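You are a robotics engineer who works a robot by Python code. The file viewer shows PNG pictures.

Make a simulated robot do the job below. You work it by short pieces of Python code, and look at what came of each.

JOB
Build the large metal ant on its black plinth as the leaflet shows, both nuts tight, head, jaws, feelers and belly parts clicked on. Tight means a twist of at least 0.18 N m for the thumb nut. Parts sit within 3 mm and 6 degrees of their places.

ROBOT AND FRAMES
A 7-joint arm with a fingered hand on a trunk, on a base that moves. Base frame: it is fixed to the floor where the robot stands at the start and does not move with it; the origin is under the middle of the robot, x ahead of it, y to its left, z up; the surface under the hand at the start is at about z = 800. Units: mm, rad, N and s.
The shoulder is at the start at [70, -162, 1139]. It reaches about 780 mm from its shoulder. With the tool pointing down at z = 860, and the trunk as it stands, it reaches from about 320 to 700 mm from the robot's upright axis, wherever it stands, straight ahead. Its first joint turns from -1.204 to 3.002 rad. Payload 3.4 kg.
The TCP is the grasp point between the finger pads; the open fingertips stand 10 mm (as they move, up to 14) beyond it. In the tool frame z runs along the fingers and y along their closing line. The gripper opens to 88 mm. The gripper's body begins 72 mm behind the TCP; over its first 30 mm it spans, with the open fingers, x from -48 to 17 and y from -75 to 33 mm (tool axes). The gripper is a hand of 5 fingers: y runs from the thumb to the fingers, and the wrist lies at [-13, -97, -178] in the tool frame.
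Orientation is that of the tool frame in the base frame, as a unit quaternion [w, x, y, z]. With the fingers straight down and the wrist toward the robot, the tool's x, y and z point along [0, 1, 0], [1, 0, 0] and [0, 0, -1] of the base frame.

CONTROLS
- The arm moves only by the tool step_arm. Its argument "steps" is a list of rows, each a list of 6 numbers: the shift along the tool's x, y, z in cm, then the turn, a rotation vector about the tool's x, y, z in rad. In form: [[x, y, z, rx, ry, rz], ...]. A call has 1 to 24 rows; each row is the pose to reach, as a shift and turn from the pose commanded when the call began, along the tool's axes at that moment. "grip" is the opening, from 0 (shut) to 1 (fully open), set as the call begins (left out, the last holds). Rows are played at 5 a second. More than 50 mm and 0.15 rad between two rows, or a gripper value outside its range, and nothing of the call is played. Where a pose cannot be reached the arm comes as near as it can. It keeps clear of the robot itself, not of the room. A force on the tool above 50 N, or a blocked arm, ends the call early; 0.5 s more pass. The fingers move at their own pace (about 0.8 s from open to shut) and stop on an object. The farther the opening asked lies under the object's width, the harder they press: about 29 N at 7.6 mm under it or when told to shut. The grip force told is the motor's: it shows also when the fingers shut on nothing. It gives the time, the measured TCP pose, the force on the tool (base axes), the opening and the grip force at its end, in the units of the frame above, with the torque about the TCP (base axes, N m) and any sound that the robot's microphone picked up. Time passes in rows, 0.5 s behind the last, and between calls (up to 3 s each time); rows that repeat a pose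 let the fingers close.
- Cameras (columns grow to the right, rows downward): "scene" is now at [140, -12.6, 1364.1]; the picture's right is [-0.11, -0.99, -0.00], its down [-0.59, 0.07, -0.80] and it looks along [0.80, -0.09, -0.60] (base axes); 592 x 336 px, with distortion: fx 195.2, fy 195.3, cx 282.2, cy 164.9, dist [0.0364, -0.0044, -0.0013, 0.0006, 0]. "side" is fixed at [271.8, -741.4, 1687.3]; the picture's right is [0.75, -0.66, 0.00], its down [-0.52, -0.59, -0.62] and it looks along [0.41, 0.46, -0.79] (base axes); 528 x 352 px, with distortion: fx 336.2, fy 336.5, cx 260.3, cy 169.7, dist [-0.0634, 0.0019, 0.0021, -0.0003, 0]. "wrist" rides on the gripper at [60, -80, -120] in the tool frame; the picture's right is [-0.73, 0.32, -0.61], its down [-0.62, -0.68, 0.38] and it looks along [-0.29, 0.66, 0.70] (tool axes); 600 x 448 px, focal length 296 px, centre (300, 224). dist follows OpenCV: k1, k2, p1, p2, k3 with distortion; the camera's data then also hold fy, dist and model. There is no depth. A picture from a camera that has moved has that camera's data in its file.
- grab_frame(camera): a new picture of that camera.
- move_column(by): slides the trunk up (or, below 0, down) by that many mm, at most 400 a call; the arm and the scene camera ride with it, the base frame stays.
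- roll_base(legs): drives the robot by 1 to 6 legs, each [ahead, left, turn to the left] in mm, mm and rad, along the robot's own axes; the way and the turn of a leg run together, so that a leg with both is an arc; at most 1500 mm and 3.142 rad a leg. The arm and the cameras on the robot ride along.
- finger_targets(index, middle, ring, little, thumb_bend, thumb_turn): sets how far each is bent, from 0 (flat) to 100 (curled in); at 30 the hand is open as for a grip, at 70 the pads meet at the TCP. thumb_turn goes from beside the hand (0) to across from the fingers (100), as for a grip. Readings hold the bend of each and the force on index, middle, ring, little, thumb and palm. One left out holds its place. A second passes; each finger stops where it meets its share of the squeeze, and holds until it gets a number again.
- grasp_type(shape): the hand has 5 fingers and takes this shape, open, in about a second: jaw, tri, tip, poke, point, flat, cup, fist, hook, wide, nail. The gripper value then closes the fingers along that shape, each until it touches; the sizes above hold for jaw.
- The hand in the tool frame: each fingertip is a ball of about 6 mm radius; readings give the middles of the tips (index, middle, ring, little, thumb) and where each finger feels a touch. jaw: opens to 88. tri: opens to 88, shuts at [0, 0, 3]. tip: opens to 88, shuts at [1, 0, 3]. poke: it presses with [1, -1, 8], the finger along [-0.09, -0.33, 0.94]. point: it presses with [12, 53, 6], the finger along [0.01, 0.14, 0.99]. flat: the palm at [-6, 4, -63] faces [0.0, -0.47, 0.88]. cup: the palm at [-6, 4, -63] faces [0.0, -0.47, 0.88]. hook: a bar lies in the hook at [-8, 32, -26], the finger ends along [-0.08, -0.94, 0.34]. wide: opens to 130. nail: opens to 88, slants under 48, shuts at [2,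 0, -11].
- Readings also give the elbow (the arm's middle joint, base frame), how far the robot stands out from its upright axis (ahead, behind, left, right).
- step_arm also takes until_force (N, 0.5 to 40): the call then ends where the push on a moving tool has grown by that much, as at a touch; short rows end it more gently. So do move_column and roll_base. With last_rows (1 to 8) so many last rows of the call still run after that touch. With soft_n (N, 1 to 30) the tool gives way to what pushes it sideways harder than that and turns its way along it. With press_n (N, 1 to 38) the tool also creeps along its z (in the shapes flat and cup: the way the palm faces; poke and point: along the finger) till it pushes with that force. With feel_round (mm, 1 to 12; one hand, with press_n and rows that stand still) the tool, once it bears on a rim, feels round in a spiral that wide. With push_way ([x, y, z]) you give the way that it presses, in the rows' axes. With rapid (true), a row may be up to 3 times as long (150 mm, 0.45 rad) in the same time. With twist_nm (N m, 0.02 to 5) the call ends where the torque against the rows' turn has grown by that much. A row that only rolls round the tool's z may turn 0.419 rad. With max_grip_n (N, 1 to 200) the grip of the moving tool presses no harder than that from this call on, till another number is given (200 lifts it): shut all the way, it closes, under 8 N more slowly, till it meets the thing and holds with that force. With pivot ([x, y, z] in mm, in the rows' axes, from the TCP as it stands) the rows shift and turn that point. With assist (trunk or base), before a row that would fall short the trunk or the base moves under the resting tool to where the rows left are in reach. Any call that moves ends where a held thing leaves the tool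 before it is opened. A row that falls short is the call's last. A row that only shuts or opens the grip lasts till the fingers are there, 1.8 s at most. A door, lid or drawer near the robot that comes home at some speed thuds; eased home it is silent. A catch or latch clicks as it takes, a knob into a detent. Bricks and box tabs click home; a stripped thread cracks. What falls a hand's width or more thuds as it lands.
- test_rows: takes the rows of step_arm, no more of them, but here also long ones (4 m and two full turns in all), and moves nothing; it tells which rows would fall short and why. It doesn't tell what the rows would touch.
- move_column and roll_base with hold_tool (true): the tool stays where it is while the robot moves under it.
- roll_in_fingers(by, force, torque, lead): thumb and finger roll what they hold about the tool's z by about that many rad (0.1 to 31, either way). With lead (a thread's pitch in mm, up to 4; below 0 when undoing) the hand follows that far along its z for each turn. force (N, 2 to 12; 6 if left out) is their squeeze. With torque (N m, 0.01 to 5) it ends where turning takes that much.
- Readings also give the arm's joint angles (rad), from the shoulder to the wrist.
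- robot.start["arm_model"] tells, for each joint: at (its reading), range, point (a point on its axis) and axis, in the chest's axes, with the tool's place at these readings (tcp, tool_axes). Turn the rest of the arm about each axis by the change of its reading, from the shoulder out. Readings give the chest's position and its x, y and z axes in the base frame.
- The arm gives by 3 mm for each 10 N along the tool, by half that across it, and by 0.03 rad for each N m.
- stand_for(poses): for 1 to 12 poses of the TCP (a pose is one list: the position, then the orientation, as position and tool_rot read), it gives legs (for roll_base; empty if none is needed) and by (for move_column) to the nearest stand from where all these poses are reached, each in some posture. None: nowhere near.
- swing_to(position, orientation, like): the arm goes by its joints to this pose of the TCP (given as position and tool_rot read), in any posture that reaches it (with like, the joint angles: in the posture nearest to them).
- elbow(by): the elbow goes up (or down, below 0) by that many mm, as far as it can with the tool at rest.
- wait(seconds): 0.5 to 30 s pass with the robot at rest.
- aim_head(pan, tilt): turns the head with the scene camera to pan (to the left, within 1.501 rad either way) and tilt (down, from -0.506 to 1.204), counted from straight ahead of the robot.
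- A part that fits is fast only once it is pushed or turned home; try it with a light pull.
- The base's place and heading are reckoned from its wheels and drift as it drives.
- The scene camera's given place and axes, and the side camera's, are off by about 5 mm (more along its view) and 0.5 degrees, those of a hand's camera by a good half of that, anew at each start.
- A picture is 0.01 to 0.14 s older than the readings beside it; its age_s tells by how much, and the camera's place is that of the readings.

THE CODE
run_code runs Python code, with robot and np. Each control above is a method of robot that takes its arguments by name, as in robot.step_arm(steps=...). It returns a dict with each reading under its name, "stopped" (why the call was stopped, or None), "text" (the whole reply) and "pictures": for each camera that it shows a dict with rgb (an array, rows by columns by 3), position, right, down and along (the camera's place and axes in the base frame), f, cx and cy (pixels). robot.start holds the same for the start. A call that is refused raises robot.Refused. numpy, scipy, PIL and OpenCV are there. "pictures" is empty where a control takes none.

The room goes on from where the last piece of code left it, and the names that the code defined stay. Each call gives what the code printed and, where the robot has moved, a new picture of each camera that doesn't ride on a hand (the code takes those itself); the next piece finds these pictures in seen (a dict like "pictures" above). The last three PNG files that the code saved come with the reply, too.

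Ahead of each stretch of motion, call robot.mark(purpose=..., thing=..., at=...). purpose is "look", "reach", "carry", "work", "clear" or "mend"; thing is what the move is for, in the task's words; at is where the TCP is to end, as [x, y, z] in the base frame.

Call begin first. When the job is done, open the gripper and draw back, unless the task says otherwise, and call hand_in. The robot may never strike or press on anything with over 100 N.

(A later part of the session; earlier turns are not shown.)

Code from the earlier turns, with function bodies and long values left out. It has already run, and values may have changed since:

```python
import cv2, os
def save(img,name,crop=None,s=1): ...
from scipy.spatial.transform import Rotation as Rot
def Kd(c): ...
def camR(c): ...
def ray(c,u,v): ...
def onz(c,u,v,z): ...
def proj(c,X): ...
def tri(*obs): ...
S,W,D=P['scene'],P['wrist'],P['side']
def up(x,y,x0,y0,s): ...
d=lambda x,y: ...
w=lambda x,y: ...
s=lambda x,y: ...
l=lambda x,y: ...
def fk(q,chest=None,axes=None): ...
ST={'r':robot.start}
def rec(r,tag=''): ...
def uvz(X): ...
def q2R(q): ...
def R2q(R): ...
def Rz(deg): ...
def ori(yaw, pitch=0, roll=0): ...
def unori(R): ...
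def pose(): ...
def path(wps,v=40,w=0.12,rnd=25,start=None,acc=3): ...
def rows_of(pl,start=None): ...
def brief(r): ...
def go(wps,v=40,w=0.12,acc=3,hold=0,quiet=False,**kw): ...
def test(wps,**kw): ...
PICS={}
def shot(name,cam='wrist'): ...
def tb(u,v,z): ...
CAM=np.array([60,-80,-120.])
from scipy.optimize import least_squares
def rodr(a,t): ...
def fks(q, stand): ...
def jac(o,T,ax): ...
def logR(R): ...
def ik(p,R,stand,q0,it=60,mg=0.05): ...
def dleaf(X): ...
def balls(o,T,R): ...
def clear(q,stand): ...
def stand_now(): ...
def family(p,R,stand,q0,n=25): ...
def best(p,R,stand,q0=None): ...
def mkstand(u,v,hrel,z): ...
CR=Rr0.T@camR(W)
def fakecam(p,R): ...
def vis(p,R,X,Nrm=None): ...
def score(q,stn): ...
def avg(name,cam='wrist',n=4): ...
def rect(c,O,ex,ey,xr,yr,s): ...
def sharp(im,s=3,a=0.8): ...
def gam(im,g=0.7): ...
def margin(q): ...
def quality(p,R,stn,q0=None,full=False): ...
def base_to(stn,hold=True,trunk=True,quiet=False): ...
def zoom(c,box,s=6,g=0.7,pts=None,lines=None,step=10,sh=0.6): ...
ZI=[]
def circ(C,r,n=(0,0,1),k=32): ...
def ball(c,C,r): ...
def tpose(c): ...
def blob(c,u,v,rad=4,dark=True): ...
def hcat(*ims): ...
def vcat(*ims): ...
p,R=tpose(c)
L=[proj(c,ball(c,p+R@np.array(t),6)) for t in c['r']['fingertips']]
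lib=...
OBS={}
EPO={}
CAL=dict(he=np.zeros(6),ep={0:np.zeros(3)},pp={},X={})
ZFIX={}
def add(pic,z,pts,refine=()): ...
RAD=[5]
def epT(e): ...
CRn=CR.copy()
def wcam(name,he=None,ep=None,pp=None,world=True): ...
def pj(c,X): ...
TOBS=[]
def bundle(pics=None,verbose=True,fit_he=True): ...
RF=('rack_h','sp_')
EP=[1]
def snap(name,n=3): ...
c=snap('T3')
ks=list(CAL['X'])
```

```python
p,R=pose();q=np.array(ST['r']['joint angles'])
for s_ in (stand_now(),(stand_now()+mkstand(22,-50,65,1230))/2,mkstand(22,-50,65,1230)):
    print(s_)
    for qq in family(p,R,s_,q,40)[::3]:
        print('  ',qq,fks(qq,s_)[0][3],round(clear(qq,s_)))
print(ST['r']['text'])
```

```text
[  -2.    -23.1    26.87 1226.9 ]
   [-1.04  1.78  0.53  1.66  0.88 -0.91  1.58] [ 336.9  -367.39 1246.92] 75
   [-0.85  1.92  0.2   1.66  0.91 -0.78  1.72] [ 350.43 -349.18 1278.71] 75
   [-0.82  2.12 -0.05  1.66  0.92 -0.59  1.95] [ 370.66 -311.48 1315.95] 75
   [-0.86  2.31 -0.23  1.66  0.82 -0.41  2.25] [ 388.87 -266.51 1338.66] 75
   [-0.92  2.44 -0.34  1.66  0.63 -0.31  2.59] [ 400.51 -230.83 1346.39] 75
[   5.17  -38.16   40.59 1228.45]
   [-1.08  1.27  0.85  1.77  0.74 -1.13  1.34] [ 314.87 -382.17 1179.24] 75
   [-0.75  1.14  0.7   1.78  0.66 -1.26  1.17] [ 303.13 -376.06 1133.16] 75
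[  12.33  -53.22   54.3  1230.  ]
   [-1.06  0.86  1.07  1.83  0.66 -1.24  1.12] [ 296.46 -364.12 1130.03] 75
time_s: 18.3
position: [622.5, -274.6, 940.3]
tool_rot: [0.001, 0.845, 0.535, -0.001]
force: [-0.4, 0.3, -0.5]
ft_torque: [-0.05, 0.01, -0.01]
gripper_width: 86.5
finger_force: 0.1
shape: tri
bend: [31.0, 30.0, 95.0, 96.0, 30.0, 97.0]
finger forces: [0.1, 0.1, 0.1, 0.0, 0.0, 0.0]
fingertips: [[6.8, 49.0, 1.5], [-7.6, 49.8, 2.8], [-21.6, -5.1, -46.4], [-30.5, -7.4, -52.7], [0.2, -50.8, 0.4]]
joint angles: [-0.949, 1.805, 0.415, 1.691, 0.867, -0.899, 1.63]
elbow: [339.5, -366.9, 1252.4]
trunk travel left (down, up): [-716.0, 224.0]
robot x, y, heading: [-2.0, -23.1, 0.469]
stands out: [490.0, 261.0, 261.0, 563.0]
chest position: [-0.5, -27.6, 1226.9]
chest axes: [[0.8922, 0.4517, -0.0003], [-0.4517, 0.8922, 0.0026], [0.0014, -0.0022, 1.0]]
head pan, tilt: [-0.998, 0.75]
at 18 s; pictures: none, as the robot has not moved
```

```python
q=np.array([-0.82,2.15,-0.08,1.66,0.91,-0.56,2.0]);stn=mkstand(22,-50,65,1230)
for f in np.linspace(0,1,6):
    s_=stand_now()*(1-f)+stn*f;q,ok=ik(p,R,s_,q);print(ok,q,fks(q,s_)[0][3],round(clear(q,s_)))
r=rec(robot.elbow(by=70));brief(r);print(r['elbow'])
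r=base_to(stn)
```

```text
True [-0.82  2.15 -0.08  1.66  0.91 -0.56  1.99] [ 373.89 -304.3  1320.79] 75
True [-0.62  2.04 -0.27  1.71  0.86 -0.59  2.  ] [ 376.71 -311.87 1320.53] 75
True [-0.38  1.99 -0.56  1.76  0.8  -0.59  2.05] [ 382.16 -309.77 1325.22] 75
True [-0.2   2.01 -0.84  1.79  0.71 -0.54  2.17] [ 392.7  -295.08 1336.35] 75
True [-0.06  2.04 -1.09  1.81  0.6  -0.49  2.32] [ 403.46 -277.73 1345.98] 75
True [ 0.08  2.06 -1.32  1.83  0.49 -0.45  2.47] [ 412.27 -261.98 1352.38] 75
t 19.6 pos [ 622.6 -274.9  940.3] ypr [-25.32   0.1   -0.06] F [0.1, 0.8, -1.0] T [-0.01, 0.01, 0.03] w 86.5 ff 0.0 [0.1, 0.0, 0.0, 0.1, 0.1, 0.0] q [-0.81, 2.14, -0.079, 1.689, 0.885, -0.588, 2.005] stopped: None
[375.0, -310.7, 1323.4]
t 24.0 pos [ 618.5 -281.9  940.3] ypr [-26.24   0.07  -0.32] F [-1.4, -0.5, -0.5] T [-0.02, 0.0, -0.02] w 86.5 ff 0.0 [0.0, 0.1, 0.0, 0.0, 0.0, 0.1] q [0.075, 2.075, -1.318, 1.854, 0.482, -0.466, 2.48] stopped: None
stand uv [  17.19  -52.22 1230.4 ] hrel 64.09966650619273 elbow [407.6, -266.9, 1354.7]
at 24 s; pictures: scene, side
```

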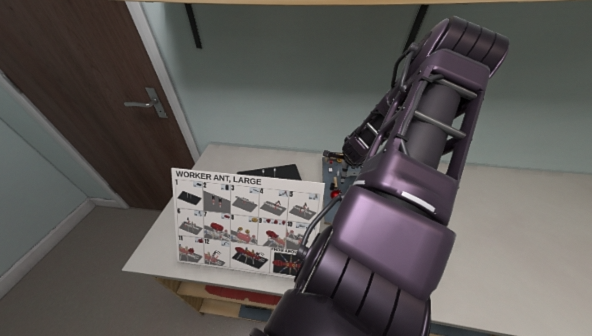

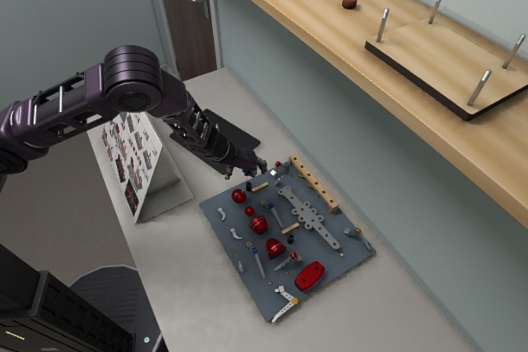

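```python
lib=r'''
GONE=set()
def gray(c): return c['rgb'].astype(np.float32)@np.array([.4,.4,.2],np.float32)
def track(name,keys=None,sr=10,hs=7,thr=0.8,verbose=True,local=2.5):
    c=wcam(name);G=gray(c);found={}
    for k in (keys or CAL['X']):
        if k in GONE or k not in CAL['X']: continue
        X=CAL['X'][k];Xc=(X-c['position'])@c['M']
        if Xc[2]<30: continue
        uv=pj(c,X)
        if not(hs+sr+2<uv[0]<598-hs-sr and hs+sr+2<uv[1]<446-hs-sr): continue
        d0=(X-c['position']);d0/=np.linalg.norm(d0);bs=None
        for p_ in OBS:
            if p_==name or k not in OBS[p_]: continue
            cr=wcam(p_);d1=X-cr['position'];n1=np.linalg.norm(d1);sc=np.linalg.norm(d1/n1-d0)+n1/600
            if bs is None or sc<bs[0]: bs=(sc,p_,cr)
        if bs is None: continue
        _,p_,cr=bs;S_=3
        g=np.arange(-hs*S_,hs*S_+1)/S_;gx,gy=np.meshgrid(g,g)
        dirs=np.stack([(uv[0]+gx-300)/296.3,(uv[1]+gy-224)/296.3,np.ones_like(gx)],-1)@c['M'].T
        Pw=c['position']+dirs*((X[2]-c['position'][2])/dirs[...,2:])
        ur=pj(cr,Pw.reshape(-1,3))+(OBS[p_][k]-pj(cr,X))
        T=cv2.remap(gray(cr),ur[:,0].reshape(gx.shape).astype(np.float32),ur[:,1].reshape(gx.shape).astype(np.float32),cv2.INTER_CUBIC)
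        g=np.arange(-(hs+sr)*S_,(hs+sr)*S_+1)/S_;gx,gy=np.meshgrid(g,g)
        I=cv2.remap(G,(uv[0]+gx).astype(np.float32),(uv[1]+gy).astype(np.float32),cv2.INTER_CUBIC)
        m=cv2.matchTemplate(I,T,cv2.TM_CCOEFF_NORMED);j,i=np.unravel_index(m.argmax(),m.shape)
        if m[j,i]<thr or min(i,j)==0 or max(i,j)==m.shape[0]-1: continue
        di=.5*(m[j,i-1]-m[j,i+1])/(m[j,i-1]-2*m[j,i]+m[j,i+1]);dj=.5*(m[j-1,i]-m[j+1,i])/(m[j-1,i]-2*m[j,i]+m[j+1,i])
        found[k]=(uv+np.array([i+di,j+dj])/S_-sr,float(m[j,i]))
    if len(found)>=3:
        ks=list(found);Xs=np.array([CAL['X'][k] for k in ks]);uv=np.array([found[k][0] for k in ks]);e0=CAL['ep'][EPO.get(name,0)]
        f=lambda e:np.r_[(pj(wcam(name,ep=e),Xs)-uv).ravel(),(e-e0)/[30,30,.05]]
        e=least_squares(f,e0,loss='cauchy',f_scale=1.0,x_scale=[1,1,.002]).x;rs=np.linalg.norm(f(e)[:-3].reshape(-1,2),axis=1)
        found={k:found[k] for k,a in zip(ks,rs) if a<local}
        if verbose: print('track',name,len(found),'of',len(ks),'ep',e[:2],np.degrees(e[2]).round(2),'rms',np.sqrt((rs[rs<local]**2).mean()).round(2),list(found))
    elif verbose: print('track',name,'only',found)
    for k in found: OBS.setdefault(name,{})[k]=found[k][0]
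    return found
def w2o(p,R=None):
    Re,te=epT(CAL['ep'][EP[0]]);p=Re.T@(np.array(p,float)-te)
    return p if R is None else (p,Re.T@R)
def wpose():
    p,R=pose();Re,te=epT(CAL['ep'][EP[0]]);return Re@p+te,Re@R
def gow(wps,**kw):
    Re,te=epT(CAL['ep'][EP[0]])
    r=go([(Re.T@(np.array(w[0],float)-te),None if w[1] is None else Re.T@w[1],*w[2:]) for w in wps],**kw)
    if not kw.get('quiet'): p,R=wpose();print('   world',p,unori(R))
    return r
def sim(wps,stn=None,q=None,show=False):
    Re,te=epT(CAL['ep'][EP[0]]);stn=stand_now() if stn is None else stn
    pl=path([(Re.T@(np.array(w[0],float)-te),None if w[1] is None else Re.T@w[1],*w[2:]) for w in wps]);q=np.array(ST['r']['joint angles']) if q is None else q;out=[]
    for p,R in pl:
        q,ok=ik(p,R,stn,q,mg=0.0);out.append((ok,clear(q,stn),margin(q),fks(q,stn)[0][3][2]))
        if show: print(ok,q,round(out[-1][1]))
    o=np.array(out,float);print('sim ok',bool(o[:,0].all()),'clear min %.0f end %.0f'%(o[:,1].min(),o[-1,1]),'margin %.2f'%o[:,2].min(),'elbow z max %.0f'%o[:,3].max(),'q end',q,'rows',len(pl))
    return q
def testw(wps):
    Re,te=epT(CAL['ep'][EP[0]]);r=robot.test_rows(steps=rows_of([(Re.T@(np.array(w[0],float)-te),Re.T@w[1]) for w in wps]));print(r['text'].split('\n')[0])
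'''
open('lib7.py','w').write(lib); exec(lib)
track('T3');EP[0]=2;c=snap('T4');track('T4',sr=14);bundle()
c=wcam('T4');ks=list(CAL['X'])
save(zoom(c,(130,90,360,410),4,pts=pj(c,[CAL['X'][k] for k in ks])),'a.png')
for z in (1390,1410,1430): print(z,uvz(onz(D,527,231,z)),uvz(onz(D,252,0,z)))
Sc=seen['scene'];print([uvz(onz(S,u_,1,1410)) for u_ in (200,300,380)])
```

```text
track T3 24 of 24 ep [-0.25  4.69] 0.33 rms 0.55 ['rack_h1', 'rack_h2', 'rack_h3', 'sp_jf', 'sp_jn', 'sp_head', 'spacer1', 'pinF', 'pinN', 'st1a', 'st1b', 'st1c', 'trayFL', 'rackFL', 'rackNL', 'nut1', 'nut2', 'bA1', 'bA2', 'rA1', 'rA2', 'rA3', 'rA4', 'sp_f1']
track T4 25 of 26 ep [0.07 5.05] 0.39 rms 0.43 ['rack_h1', 'rack_h2', 'rack_h3', 'rack_h4', 'sp_jf', 'sp_jn', 'sp_head', 'spacer1', 'pinF', 'pinN', 'st1a', 'st1b', 'st1c', 'trayFL', 'rackFL', 'rackNL', 'nut1', 'nut2', 'bA1', 'bA2', 'rA1', 'rA2', 'rA3', 'rA4', 'sp_f2']
he [-0.96  0.52  0.01] [-0.24  0.04 -0.05] sd [1.69 1.59 2.  ] [0.17 0.15 0.19]
epoch 1 [-0.16  4.55] 0.33
epoch 2 [0.04 5.  ] 0.4
T2 24 rms 0.15 pp [0.02 0.11 0.09] [ 0.01 -0.05 -0.04] []
T1 38 rms 0.39 pp [-0.07 -0.16 -0.02] [-0.05  0.04  0.01] [('pinF', 1.3), ('rackNL', 1.1)]
W0 35 rms 0.36 pp [ 0.04  0.05 -0.04] [0.   0.01 0.02] [('rackNL', 1.0)]
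T3 24 rms 0.15 pp [-0.   0.  -0.1] [0.01 0.01 0.  ] []
T4 25 rms 0.14 pp [0.   0.   0.07] [ 0.01 -0.01  0.  ] []
1390 [ 718.38 -684.22 1390.  ] [ 719.88 -112.54 1390.  ]
1410 [ 697.28 -683.8  1410.  ] [ 698.68 -150.58 1410.  ]
1430 [ 676.18 -683.39 1430.  ] [ 677.47 -188.62 1430.  ]
[array([1095.58,  399.6 , 1410.  ]), array([1097.9 ,   20.69, 1410.  ]), array([1210.32, -299.41, 1410.  ])]
at 24 s; pictures: a.png
```

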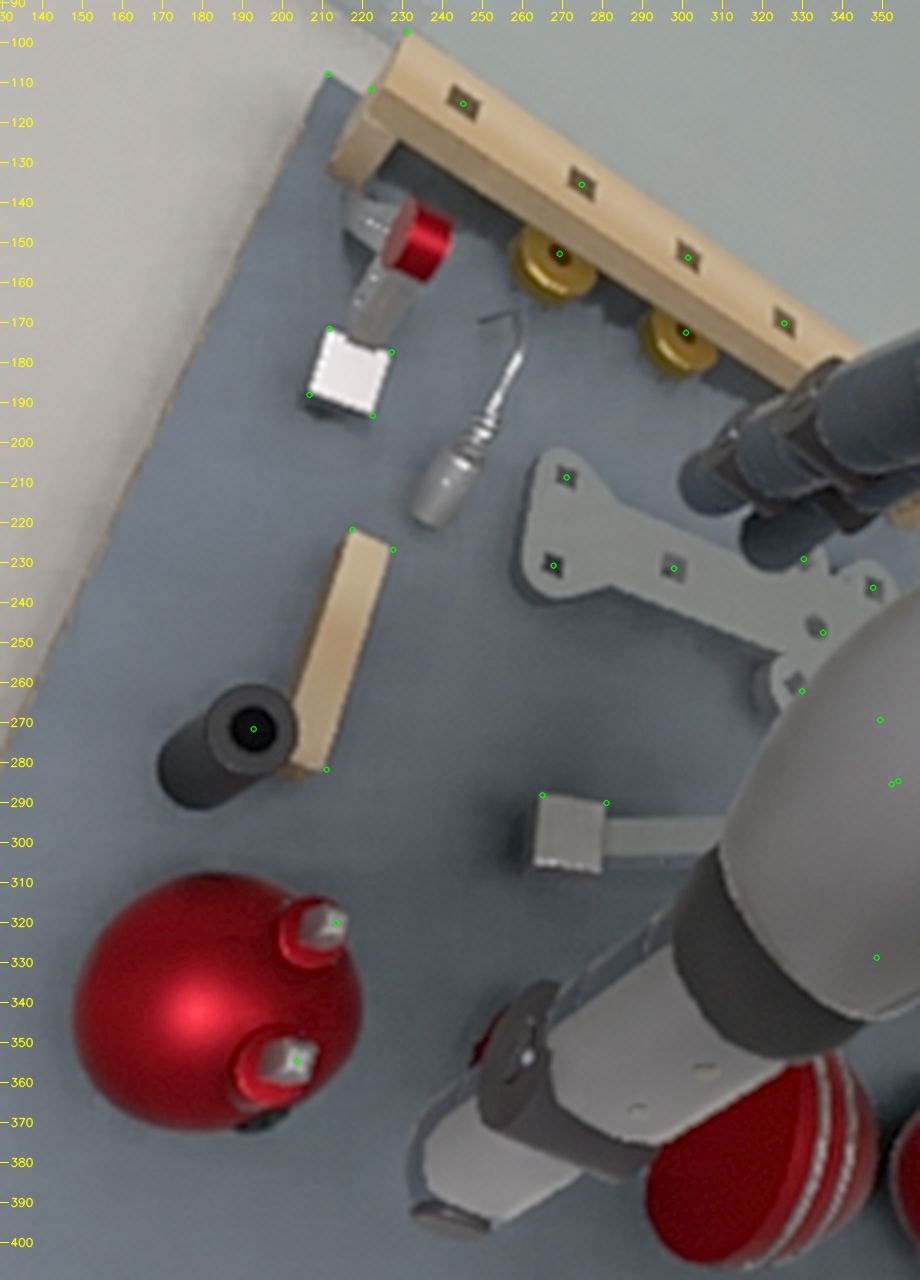

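```python
sp=CAL['X']['spacer1'].copy()
wps=[([sp[0],sp[1],872],ori(50))]
q=sim(wps)
q=sim([([sp[0],sp[1],837],ori(50)),([sp[0],sp[1],900],ori(50)),([700,-23,915],ori(45)),([696,24,915],ori(45)),([696,24,850],ori(45))])
robot.mark(purpose="reach",thing="first spacer",at=[sp[0],sp[1],837])
r=gow(wps,grip=0.40)
print(r['fingertips'])
c=snap('T5');track('T5',sr=10);c=wcam('T5')
L=[pj(c,ball(c,c['tp']+c['tR']@np.array(t),6)) for t in c['r']['fingertips']]+[pj(c,circ(sp,8)),pj(c,circ(sp,4.2)),pj(c,circ(sp-[0,0,34],8))]
save(c['rgb'],'a.png',None,2);save(zoom(c,(200,200,380,380),5,lines=L),'b.png')
```

```text
sim ok True clear min 78 end 147 margin 0.14 elbow z max 1350 q end [ 1.72  1.87 -2.42  1.1  -0.4   0.61  1.72] rows 14
sim ok False clear min 51 end 51 margin 0.00 elbow z max 1349 q end [ 1.54  1.22 -2.4   1.19 -0.97  0.14  2.91] rows 24
t 27.9 pos [ 643.3 -258.9  870.6] ypr [49.51 -0.19  0.18] F [-0.5, 0.6, 0.5] T [0.01, 0.02, 0.0] w 33.7 ff 0.1 [0.0, 0.0, 0.0, 0.0, 0.0, 0.1] q [1.653, 1.902, -2.356, 1.169, -0.436, 0.581, 1.749] stopped: None
   > joints allow a turn about the tool's z of: [2.443, -0.175]
   err [-1.89  3.29 -1.4 ]
   world [ 643.75 -253.95  870.6 ] [49.91 -0.19  0.18]
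[[6.8, 22.7, 3.8], [-7.7, 22.7, 2.3], [-21.6, -5.1, -46.4], [-29.7, -7.2, -52.1], [-0.1, -23.7, 3.6]]
track T5 5 of 6 ep [0.55 2.98] 0.69 rms 0.49 ['rack_h3', 'sp_jf', 'sp_jn', 'spacer1', 'pinN']
at 28 s; pictures: scene, side, a.png, b.png
```

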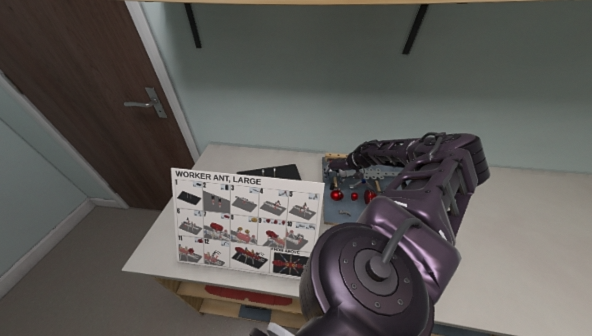

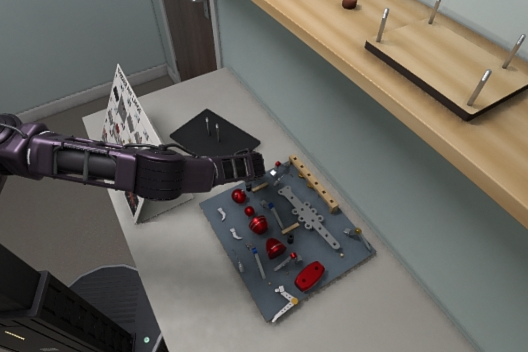

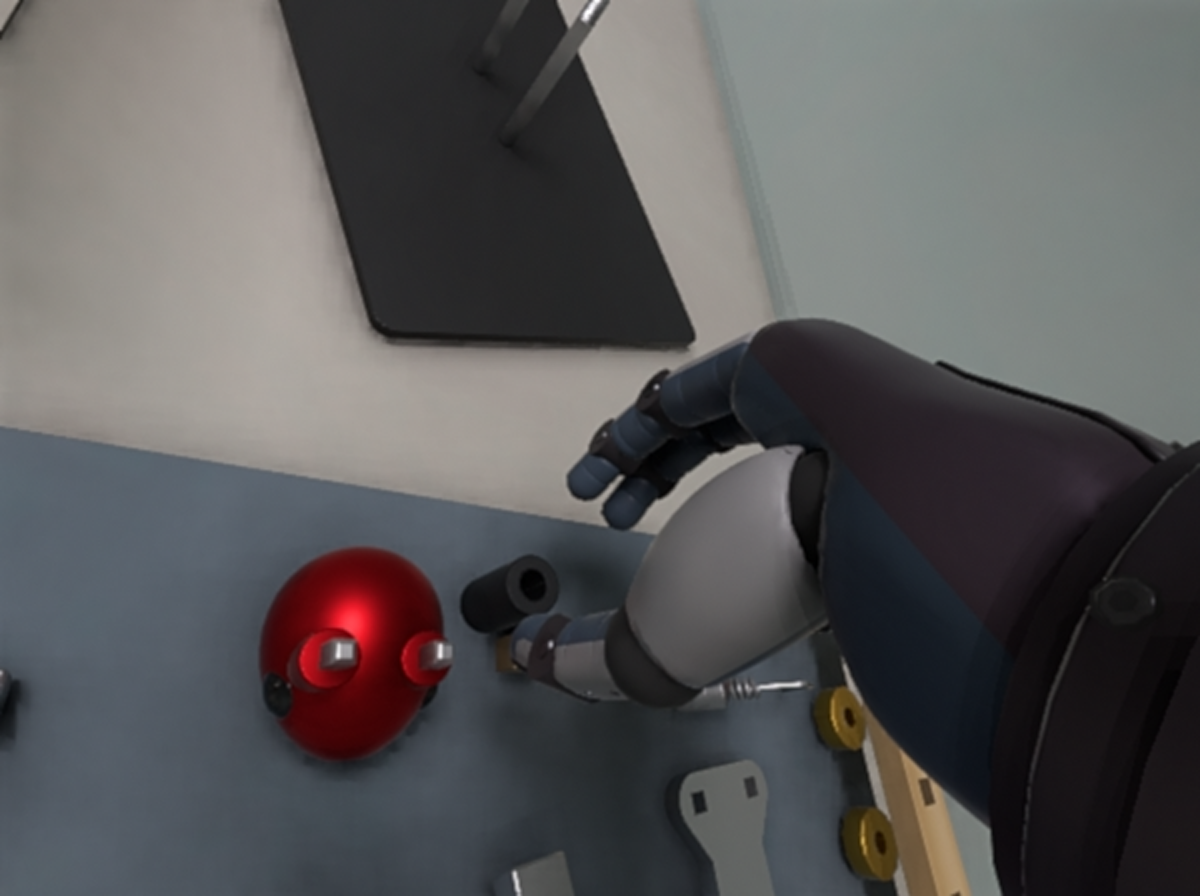

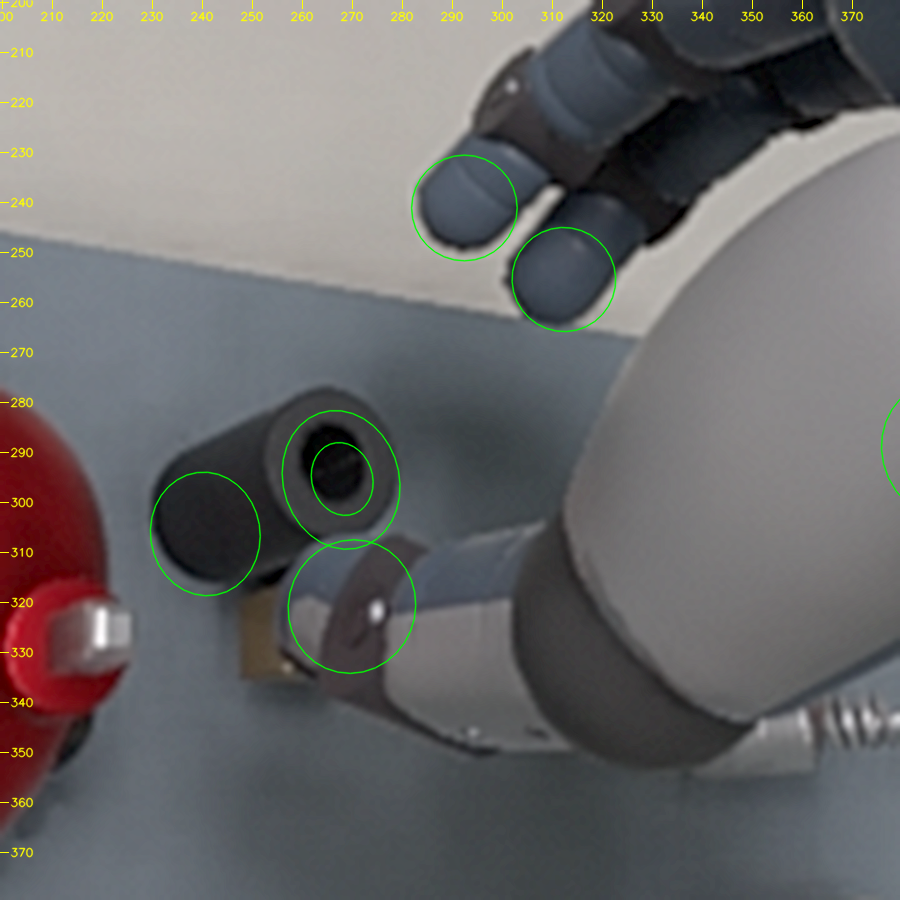

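```python
c=wcam('T5');ks=list(CAL['X']);pts=pj(c,[CAL['X'][k] for k in ks])
save(hcat(zoom(c,(125,265,290,390),5,pts=pts),zoom(c,(325,325,490,448),4,pts=pts)),'a.png')
save(zoom(c,(160,0,360,190),5,g=0.5),'b.png')
save(hcat(zoom(PICS['W0'],(40,20,140,120),6,g=0.5),zoom(PICS['W0'],(120,100,210,205),6,g=0.5)),'c.png')
```

```text
at 28 s; pictures: a.png, b.png, c.png
```

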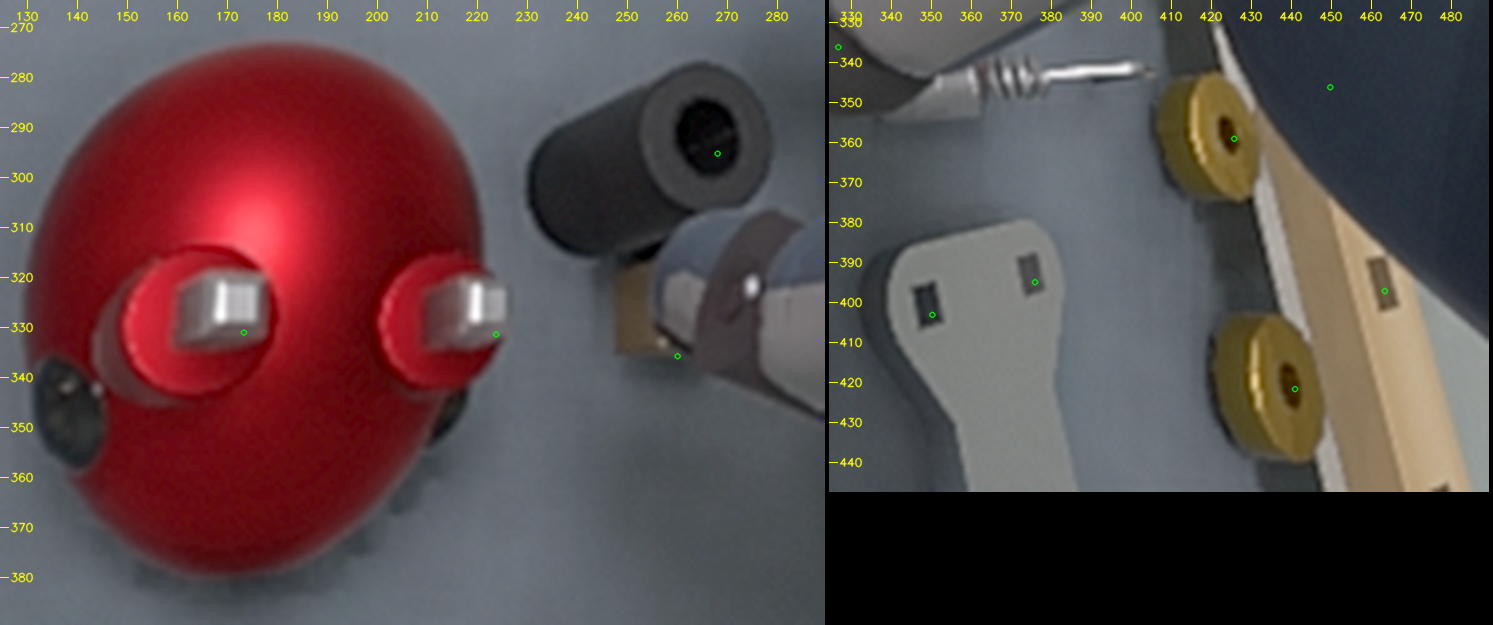

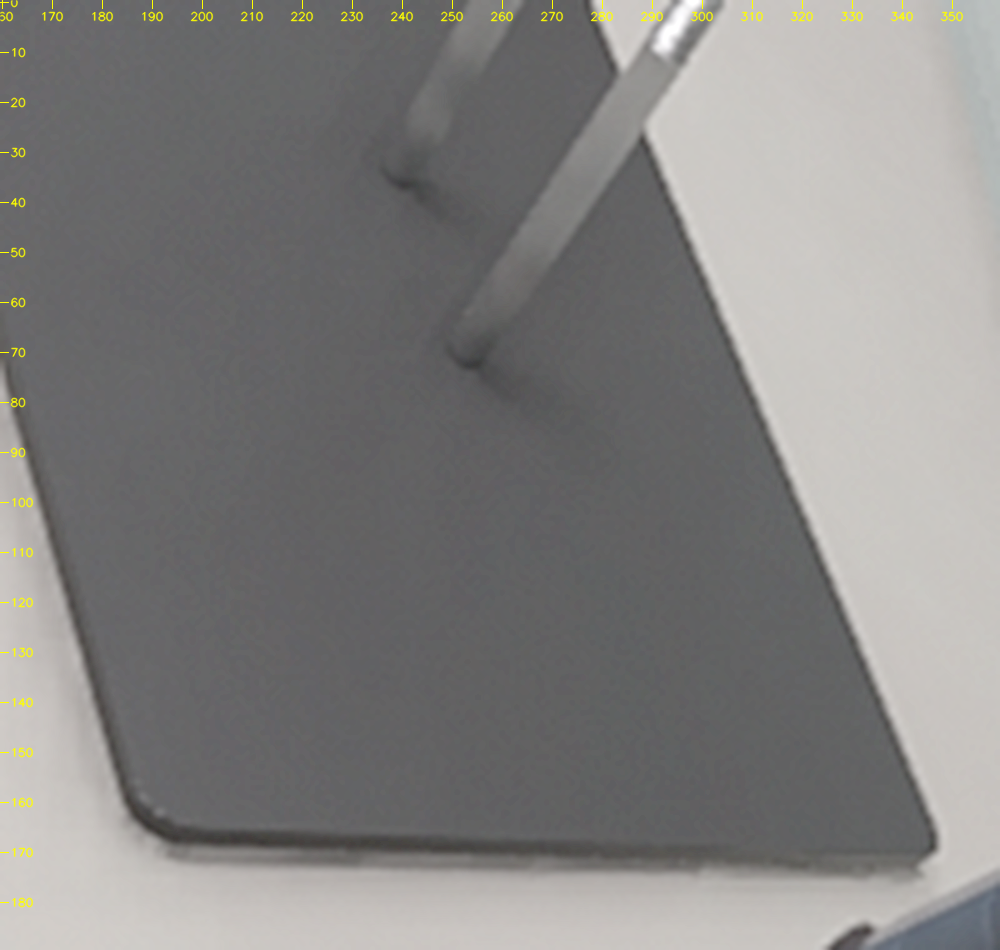

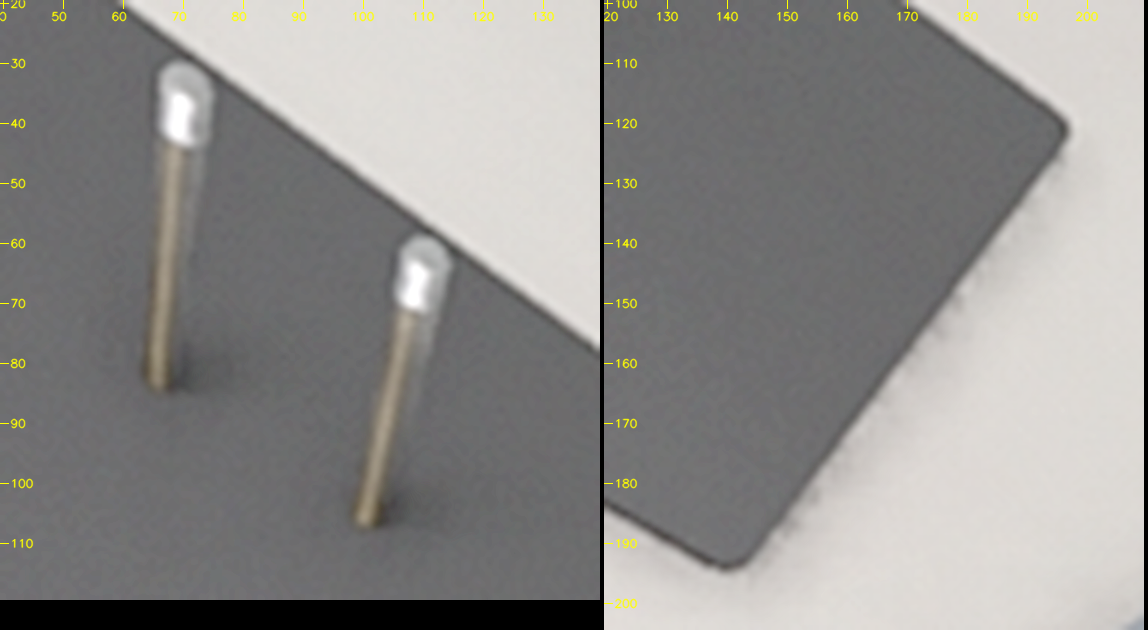

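```python
RAD[0]=7
add('T5',(125,265,5),dict(spacer1=(707,136),pinN=(241,301),pinF=(490,300)))
add('T5',(325-829/4,325,4),dict(sp_jn=(928,305),sp_jf=(1030,274),rack_h3=(1382,283),nut1=(1227,134),nut2=(1291,385)))
add('T5',(160,0,5),dict(rod2b=(470,349),rod1b=(407,174)))
add('W0',(40,20,6),dict(rod1b=(158,375),rod2b=(367,512)))
RAD[0]=5
TOBS+= [((6.8,22.7,3.8),np.array([293.0,238.8]),1.0),((-7.7,22.7,2.3),np.array([311.0,254.6]),1.0),((6.8,49,1.5),np.array([308.9,210.3]),1.0),((-7.6,49.8,2.8),np.array([323.9,224.6]),1.0)]
for p_ in ('T3','T4'):
    for k in ('pinF','pinN'): OBS[p_].pop(k,None)
add('T2',(150,90,4),dict(pinF=(279,940),pinN=(240,1078)))
bundle()
for k in ('spacer1','pinF','pinN','nut1','nut2','rod1b','rod2b','sp_jf','sp_jn','rack_h3','trayFL'): print(k,CAL['X'][k],uvz(CAL['X'][k]))
print(np.linalg.norm(CAL['X']['rod1b']-CAL['X']['rod2b']))
cw=wcam('W0');
for k,uv in (('rod1b',up(186,88,40,20,6)),('rod2b',up(425,261,40,20,6))):
    zs=np.arange(870,900,.5);X=np.c_[np.tile(CAL['X'][k][:2],(len(zs),1)),zs];e=np.linalg.norm(pj(cw,X)-uv,axis=1);print(k,zs[e.argmin()],e.min())
sp=CAL['X']['spacer1']
q=sim([([sp[0],sp[1],837],ori(50)),([sp[0],sp[1],900],ori(50)),([700,-23,925],ori(45)),([700,-23,850],ori(45))],show=True)
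```

```text
he [-0.97 -1.52 -1.37] [-0.08  0.04 -0.11] sd [0.44 0.54 0.59] [0.11 0.1  0.14]
epoch 1 [-0.23  4.5 ] 0.41
epoch 2 [-0.02  4.71] 0.59
T2 24 rms 0.24 pp [-0.03  0.16  0.17] [-0.   -0.06 -0.01] []
T1 38 rms 0.41 pp [-0.02 -0.27 -0.03] [-0.08  0.04 -0.01] [('pinF', 1.4), ('rackNL', 1.2)]
W0 37 rms 0.36 pp [ 0.05  0.08 -0.05] [0.02 0.02 0.01] [('rackNL', 1.1)]
T3 22 rms 0.15 pp [-0.    0.   -0.07] [0.01 0.01 0.  ] []
T4 23 rms 0.16 pp [-0.12  0.06  0.01] [ 0.03 -0.01 -0.06] []
T5 10 rms 0.24 pp [ 0.12 -0.06 -0.02] [ 0.   -0.    0.06] []
spacer1 [ 644.53 -256.56  844.44] [ 680.96 -132.43  844.44]
pinF [ 608.65 -270.99  858.49] [ 648.39 -153.28  858.49]
pinN [ 587.15 -267.32  858.14] [ 626.57 -153.66  858.14]
nut1 [ 809.97 -330.37  826.94] [ 857.23 -174.24  826.94]
nut2 [ 801.91 -377.47  827.57] [ 858.05 -222.02  827.57]
rod1b [694.3   24.66 808.34] [677.65 153.14 808.34]
rod2b [700.15 -23.49 809.69] [692.34 106.91 809.69]
sp_jf [ 737.77 -337.8   822.57] [ 787.66 -194.95  822.57]
sp_jn [ 709.79 -334.43  822.75] [ 759.54 -196.83  822.75]
rack_h3 [ 805.29 -358.85  852.64] [ 857.91 -203.09  852.64]
trayFL [ 853.91 -260.7   809.51] [887.46 -97.63 809.51]
48.52510161517799
rod1b 889.5 0.6758619675965901
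rod2b 890.5 0.8000776539472676
True [ 1.78  1.86 -2.5   1.09 -0.38  0.6   1.7 ] 143
True [ 1.81  1.86 -2.55  1.08 -0.36  0.6   1.68] 142
True [ 1.66  1.87 -2.36  1.14 -0.41  0.6   1.74] 144
True [ 1.49  1.88 -2.17  1.23 -0.49  0.57  1.87] 126
True [ 1.37  1.84 -2.05  1.3  -0.57  0.49  2.01] 106
True [ 1.25  1.78 -1.92  1.35 -0.68  0.43  2.19] 94
True [ 1.14  1.72 -1.77  1.37 -0.85  0.39  2.42] 93
True [ 1.06  1.66 -1.64  1.38 -1.08  0.4   2.69] 88
True [ 1.04  1.59 -1.55  1.37 -1.3   0.44  2.92] 80
True [ 1.81  1.5  -2.37  1.34 -1.31  0.39  3.  ] 78
True [ 1.69  1.41 -2.39  1.27 -1.12  0.28  2.91] 69
True [ 1.48  1.35 -2.27  1.2  -0.89  0.21  2.7 ] 56
True [ 1.4   1.34 -2.21  1.17 -0.82  0.2   2.63] 51
sim ok True clear min 51 end 51 margin 0.00 elbow z max 1234 q end [ 1.4   1.34 -2.21  1.17 -0.82  0.2   2.63] rows 13
at 28 s; pictures: none, as the robot has not moved
```

```python
lib=r'''
def grip(g,n=1,**kw):
    r=rec(robot.step_arm(steps=[[0.]*6]*n,grip=g,**kw));brief(r);print('   tips',r['fingertips']);return r
def tips(c): return [(pj(c,ball(c,c['tp']+c['tR']@np.array(t),5.7)),(255,160,0)) for i,t in enumerate(c['r']['fingertips']) if i in (0,1,4)]
'''
open('lib8.py','w').write(lib); exec(lib)
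R=ori(50);g=np.array([sp[0],sp[1],837.5])-R@[0,1,0]
r=gow([(g,R,15)])
r=grip(0,max_grip_n=12)
c=snap('G1')
save(zoom(c,(230,220,350,340),7,lines=tips(c)+[pj(c,circ(sp,8.7)),pj(c,circ(sp,4.6))]),'a.png')
```

```text
t 29.3 pos [ 645.3 -264.   837.9] ypr [49.51  0.08 -0.22] F [-0.8, -0.2, 0.1] T [0.03, 0.03, -0.02] w 33.7 ff 0.0 [0.0, 0.0, 0.0, 0.0, 0.0, 0.0] q [2.278, 2.1, -2.487, 1.047, -1.093, 0.787, 1.976] stopped: None
   > joints allow a turn about the tool's z of: [0.349, -0.349]
   err [ 2.03 -2.03  0.4 ]
   world [ 645.94 -259.33  837.9 ] [50.09  0.08 -0.22]
t 30.7 pos [ 645.4 -264.1  838. ] ypr [49.51  0.19 -0.18] F [0.0, -0.8, 0.8] T [0.05, -0.02, 0.02] w 11.7 ff 6.5 [0.4, 1.0, 0.0, 0.1, 1.5, 0.1] q [2.276, 2.1, -2.487, 1.045, -1.089, 0.787, 1.974] stopped: None
   > mean force: [-0.03, 0.02, 0.08]
   > touch: [[5.6, 5.2, 2.3], [-4.4, 3.0, 3.9], -, -, [1.4, -10.3, 1.7]]
   > joints allow a turn about the tool's z of: [0.349, -0.349]
   tips [[6.7, 10.5, 2.9], [-6.7, 7.3, 3.9], [-21.6, -5.1, -46.4], [-29.7, -7.2, -52.1], [0.0, -16.4, 1.8]]
at 31 s; pictures: scene, side, a.png
```

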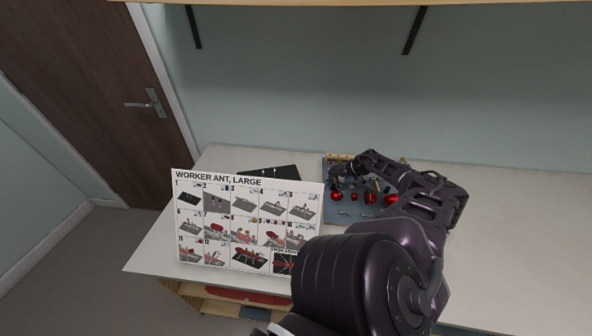

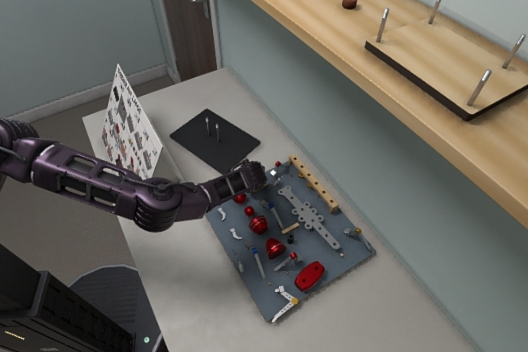

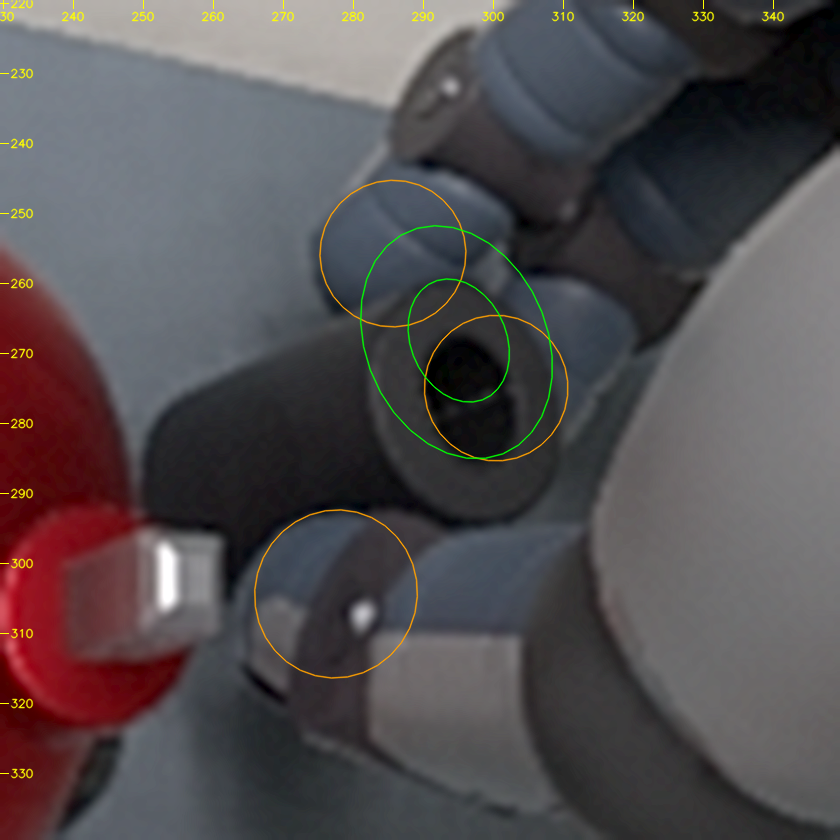

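```python
print(ST['r']['elbow'])
r=rec(robot.wait(seconds=0.5));brief(r);print(r['fingertips'],r['bend'])
c=snap('G1')
save(hcat(zoom(c,(230,220,350,340),6,g=0.5),zoom(c,(230,220,350,340),6,g=0.5,lines=tips(c)+[pj(c,circ(sp,8.7)),pj(c,circ(sp-[0,0,35],8.7))])),'a.png')
```

```text
[348.9, -332.6, 1124.2]
t 31.2 pos [ 645.2 -264.2  838.4] ypr [49.51  0.19 -0.18] F [0.3, -0.6, 0.0] T [0.02, 0.03, 0.01] w 6.9 ff 8.5 [7.6, 3.3, 0.0, 0.1, 8.4, 0.0] q [2.276, 2.1, -2.485, 1.045, -1.089, 0.789, 1.974] stopped: None
   > mean force: [0.2, -0.2, 1.37]
   > touch: [[7.6, 7.0, 3.8], [-3.8, 5.2, 3.4], -, -, [0.4, -8.9, 3.0]]
[[7.8, 10.1, 4.1], [-7.6, 6.7, 1.5], [-20.7, -5.5, -50.3], [-30.6, -7.0, -55.1], [-0.3, -11.4, 1.8]] [64.0, 70.0, 98.0, 99.0, 64.0, 100.0]
at 31 s; pictures: scene, side, a.png
```

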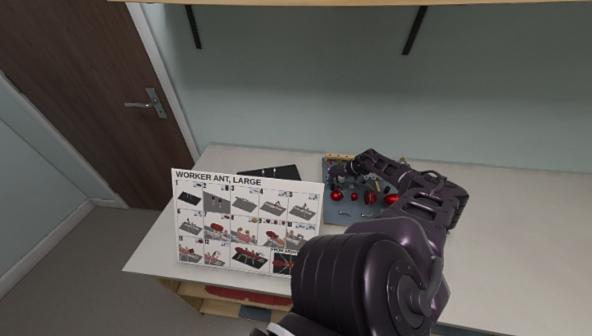

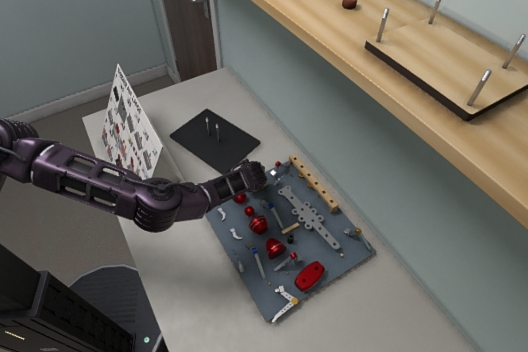

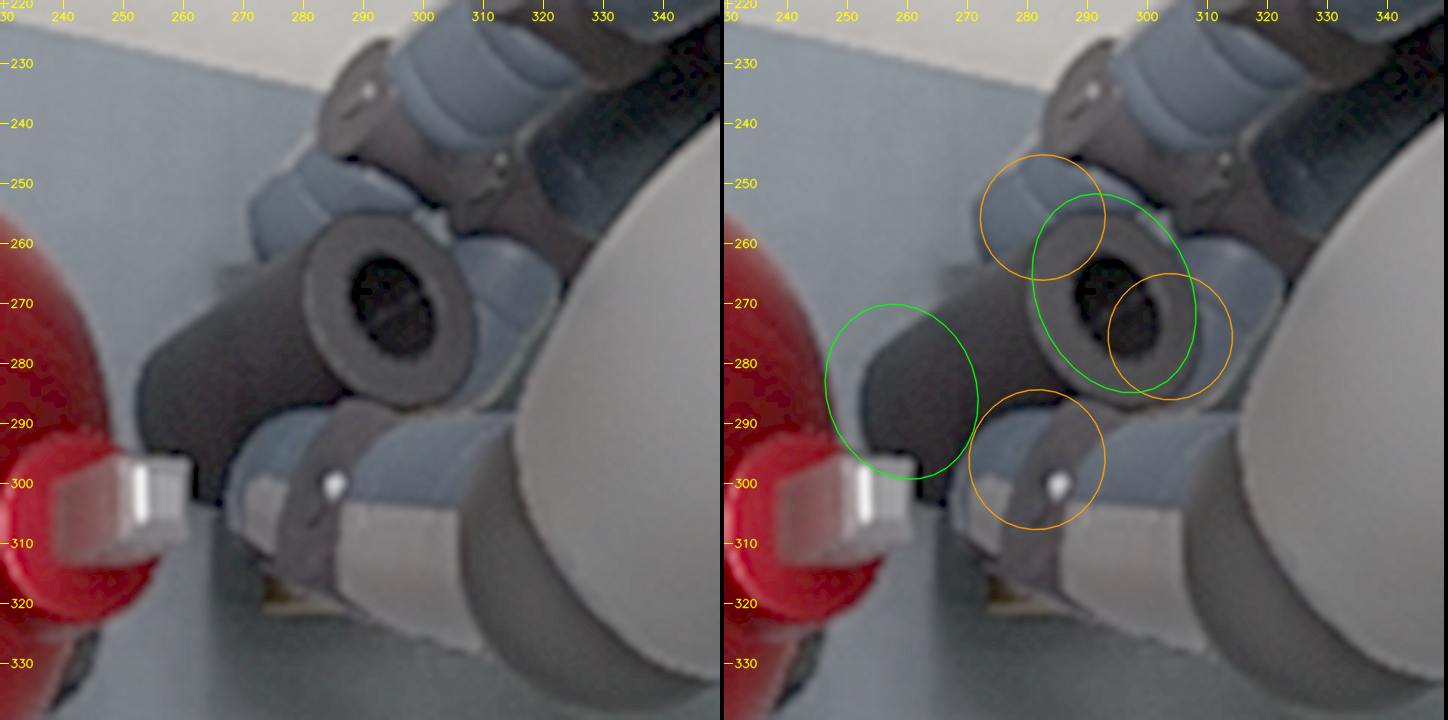

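```python
robot.mark(purpose="carry",thing="first spacer",at=[694,25,855])
p,R=wpose()
r=gow([(p+[0,0,25],R,10),(p+[0,0,85],R,30)])
c=snap('G1b');save(zoom(c,(230,220,350,340),6,g=0.5),'a.png')
ROD1=CAL['X']['rod1b'].copy();ROD2=CAL['X']['rod2b'].copy()
for yaw in (30,45):
  for z in (925,855):
    print(yaw,z)
    p_,R_=w2o([ROD1[0],ROD1[1],z],ori(yaw))
    for qq in family(p_,R_,stand_now(),np.array([0.9,1.5,-1.9,1.1,0.2,0.2,1.6]),40)[::5]:
        print('  ',qq,fks(qq,stand_now())[0][3],round(clear(qq,stand_now())))
```

```text
t 33.0 pos [ 644.5 -264.6  923.9] ypr [49.51  0.19 -0.18] F [0.0, -0.1, 0.2] T [0.04, -0.02, -0.01] w 6.9 ff 11.9 [10.9, 3.3, 0.0, 0.0, 11.6, 0.0] q [1.92, 2.096, -2.098, 1.269, -1.14, 0.855, 2.182] stopped: None
   > touch: [[6.7, 6.2, 3.9], [-3.9, 5.0, 3.6], -, -, [0.8, -9.0, 2.0]]
   > joints allow a turn about the tool's z of: [0.349, -0.698]
   err [-0.7 -0.4  0.5]
   world [ 645.14 -259.94  923.9 ] [50.1   0.19 -0.18]
30 925
30 855
   [ 0.94  0.12  1.5   1.3  -0.36 -1.21 -1.1 ] [ 376.53   60.34 1056.76] -48
   [ 0.63  0.22  1.06  1.3  -0.04 -1.29 -0.71] [ 360.15   -3.07 1001.98] -38
   [ 0.37  0.43  0.65  1.3   0.3  -1.24 -0.31] [364.66 -88.46 986.91] -49
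   [ 0.2   0.73  0.24  1.3   0.6  -1.07  0.07] [ 389.48 -166.87 1018.76] -38
   [ 0.2   1.05 -0.24  1.3   0.83 -0.82  0.41] [ 423.64 -208.13 1082.13] -30
   [ 0.47  1.24 -0.81  1.3   0.95 -0.62  0.65] [ 447.98 -210.64 1135.13] 5
   [ 0.87  1.3  -1.4   1.3   0.99 -0.49  0.82] [ 461.06 -201.05 1166.84] 27
   [ 1.29  1.29 -1.98  1.3   0.99 -0.38  0.99] [ 470.63 -186.38 1192.26] 39
   [ 1.64  1.2  -2.51  1.3   0.88 -0.24  1.31] [ 479.42 -161.55 1218.96] 47
45 925
45 855
   [ 1.59  1.21 -2.47  1.2  -0.94  0.12  2.91] [ 478.37 -164.86 1213.05] 55
at 33 s; pictures: scene, side, a.png
```

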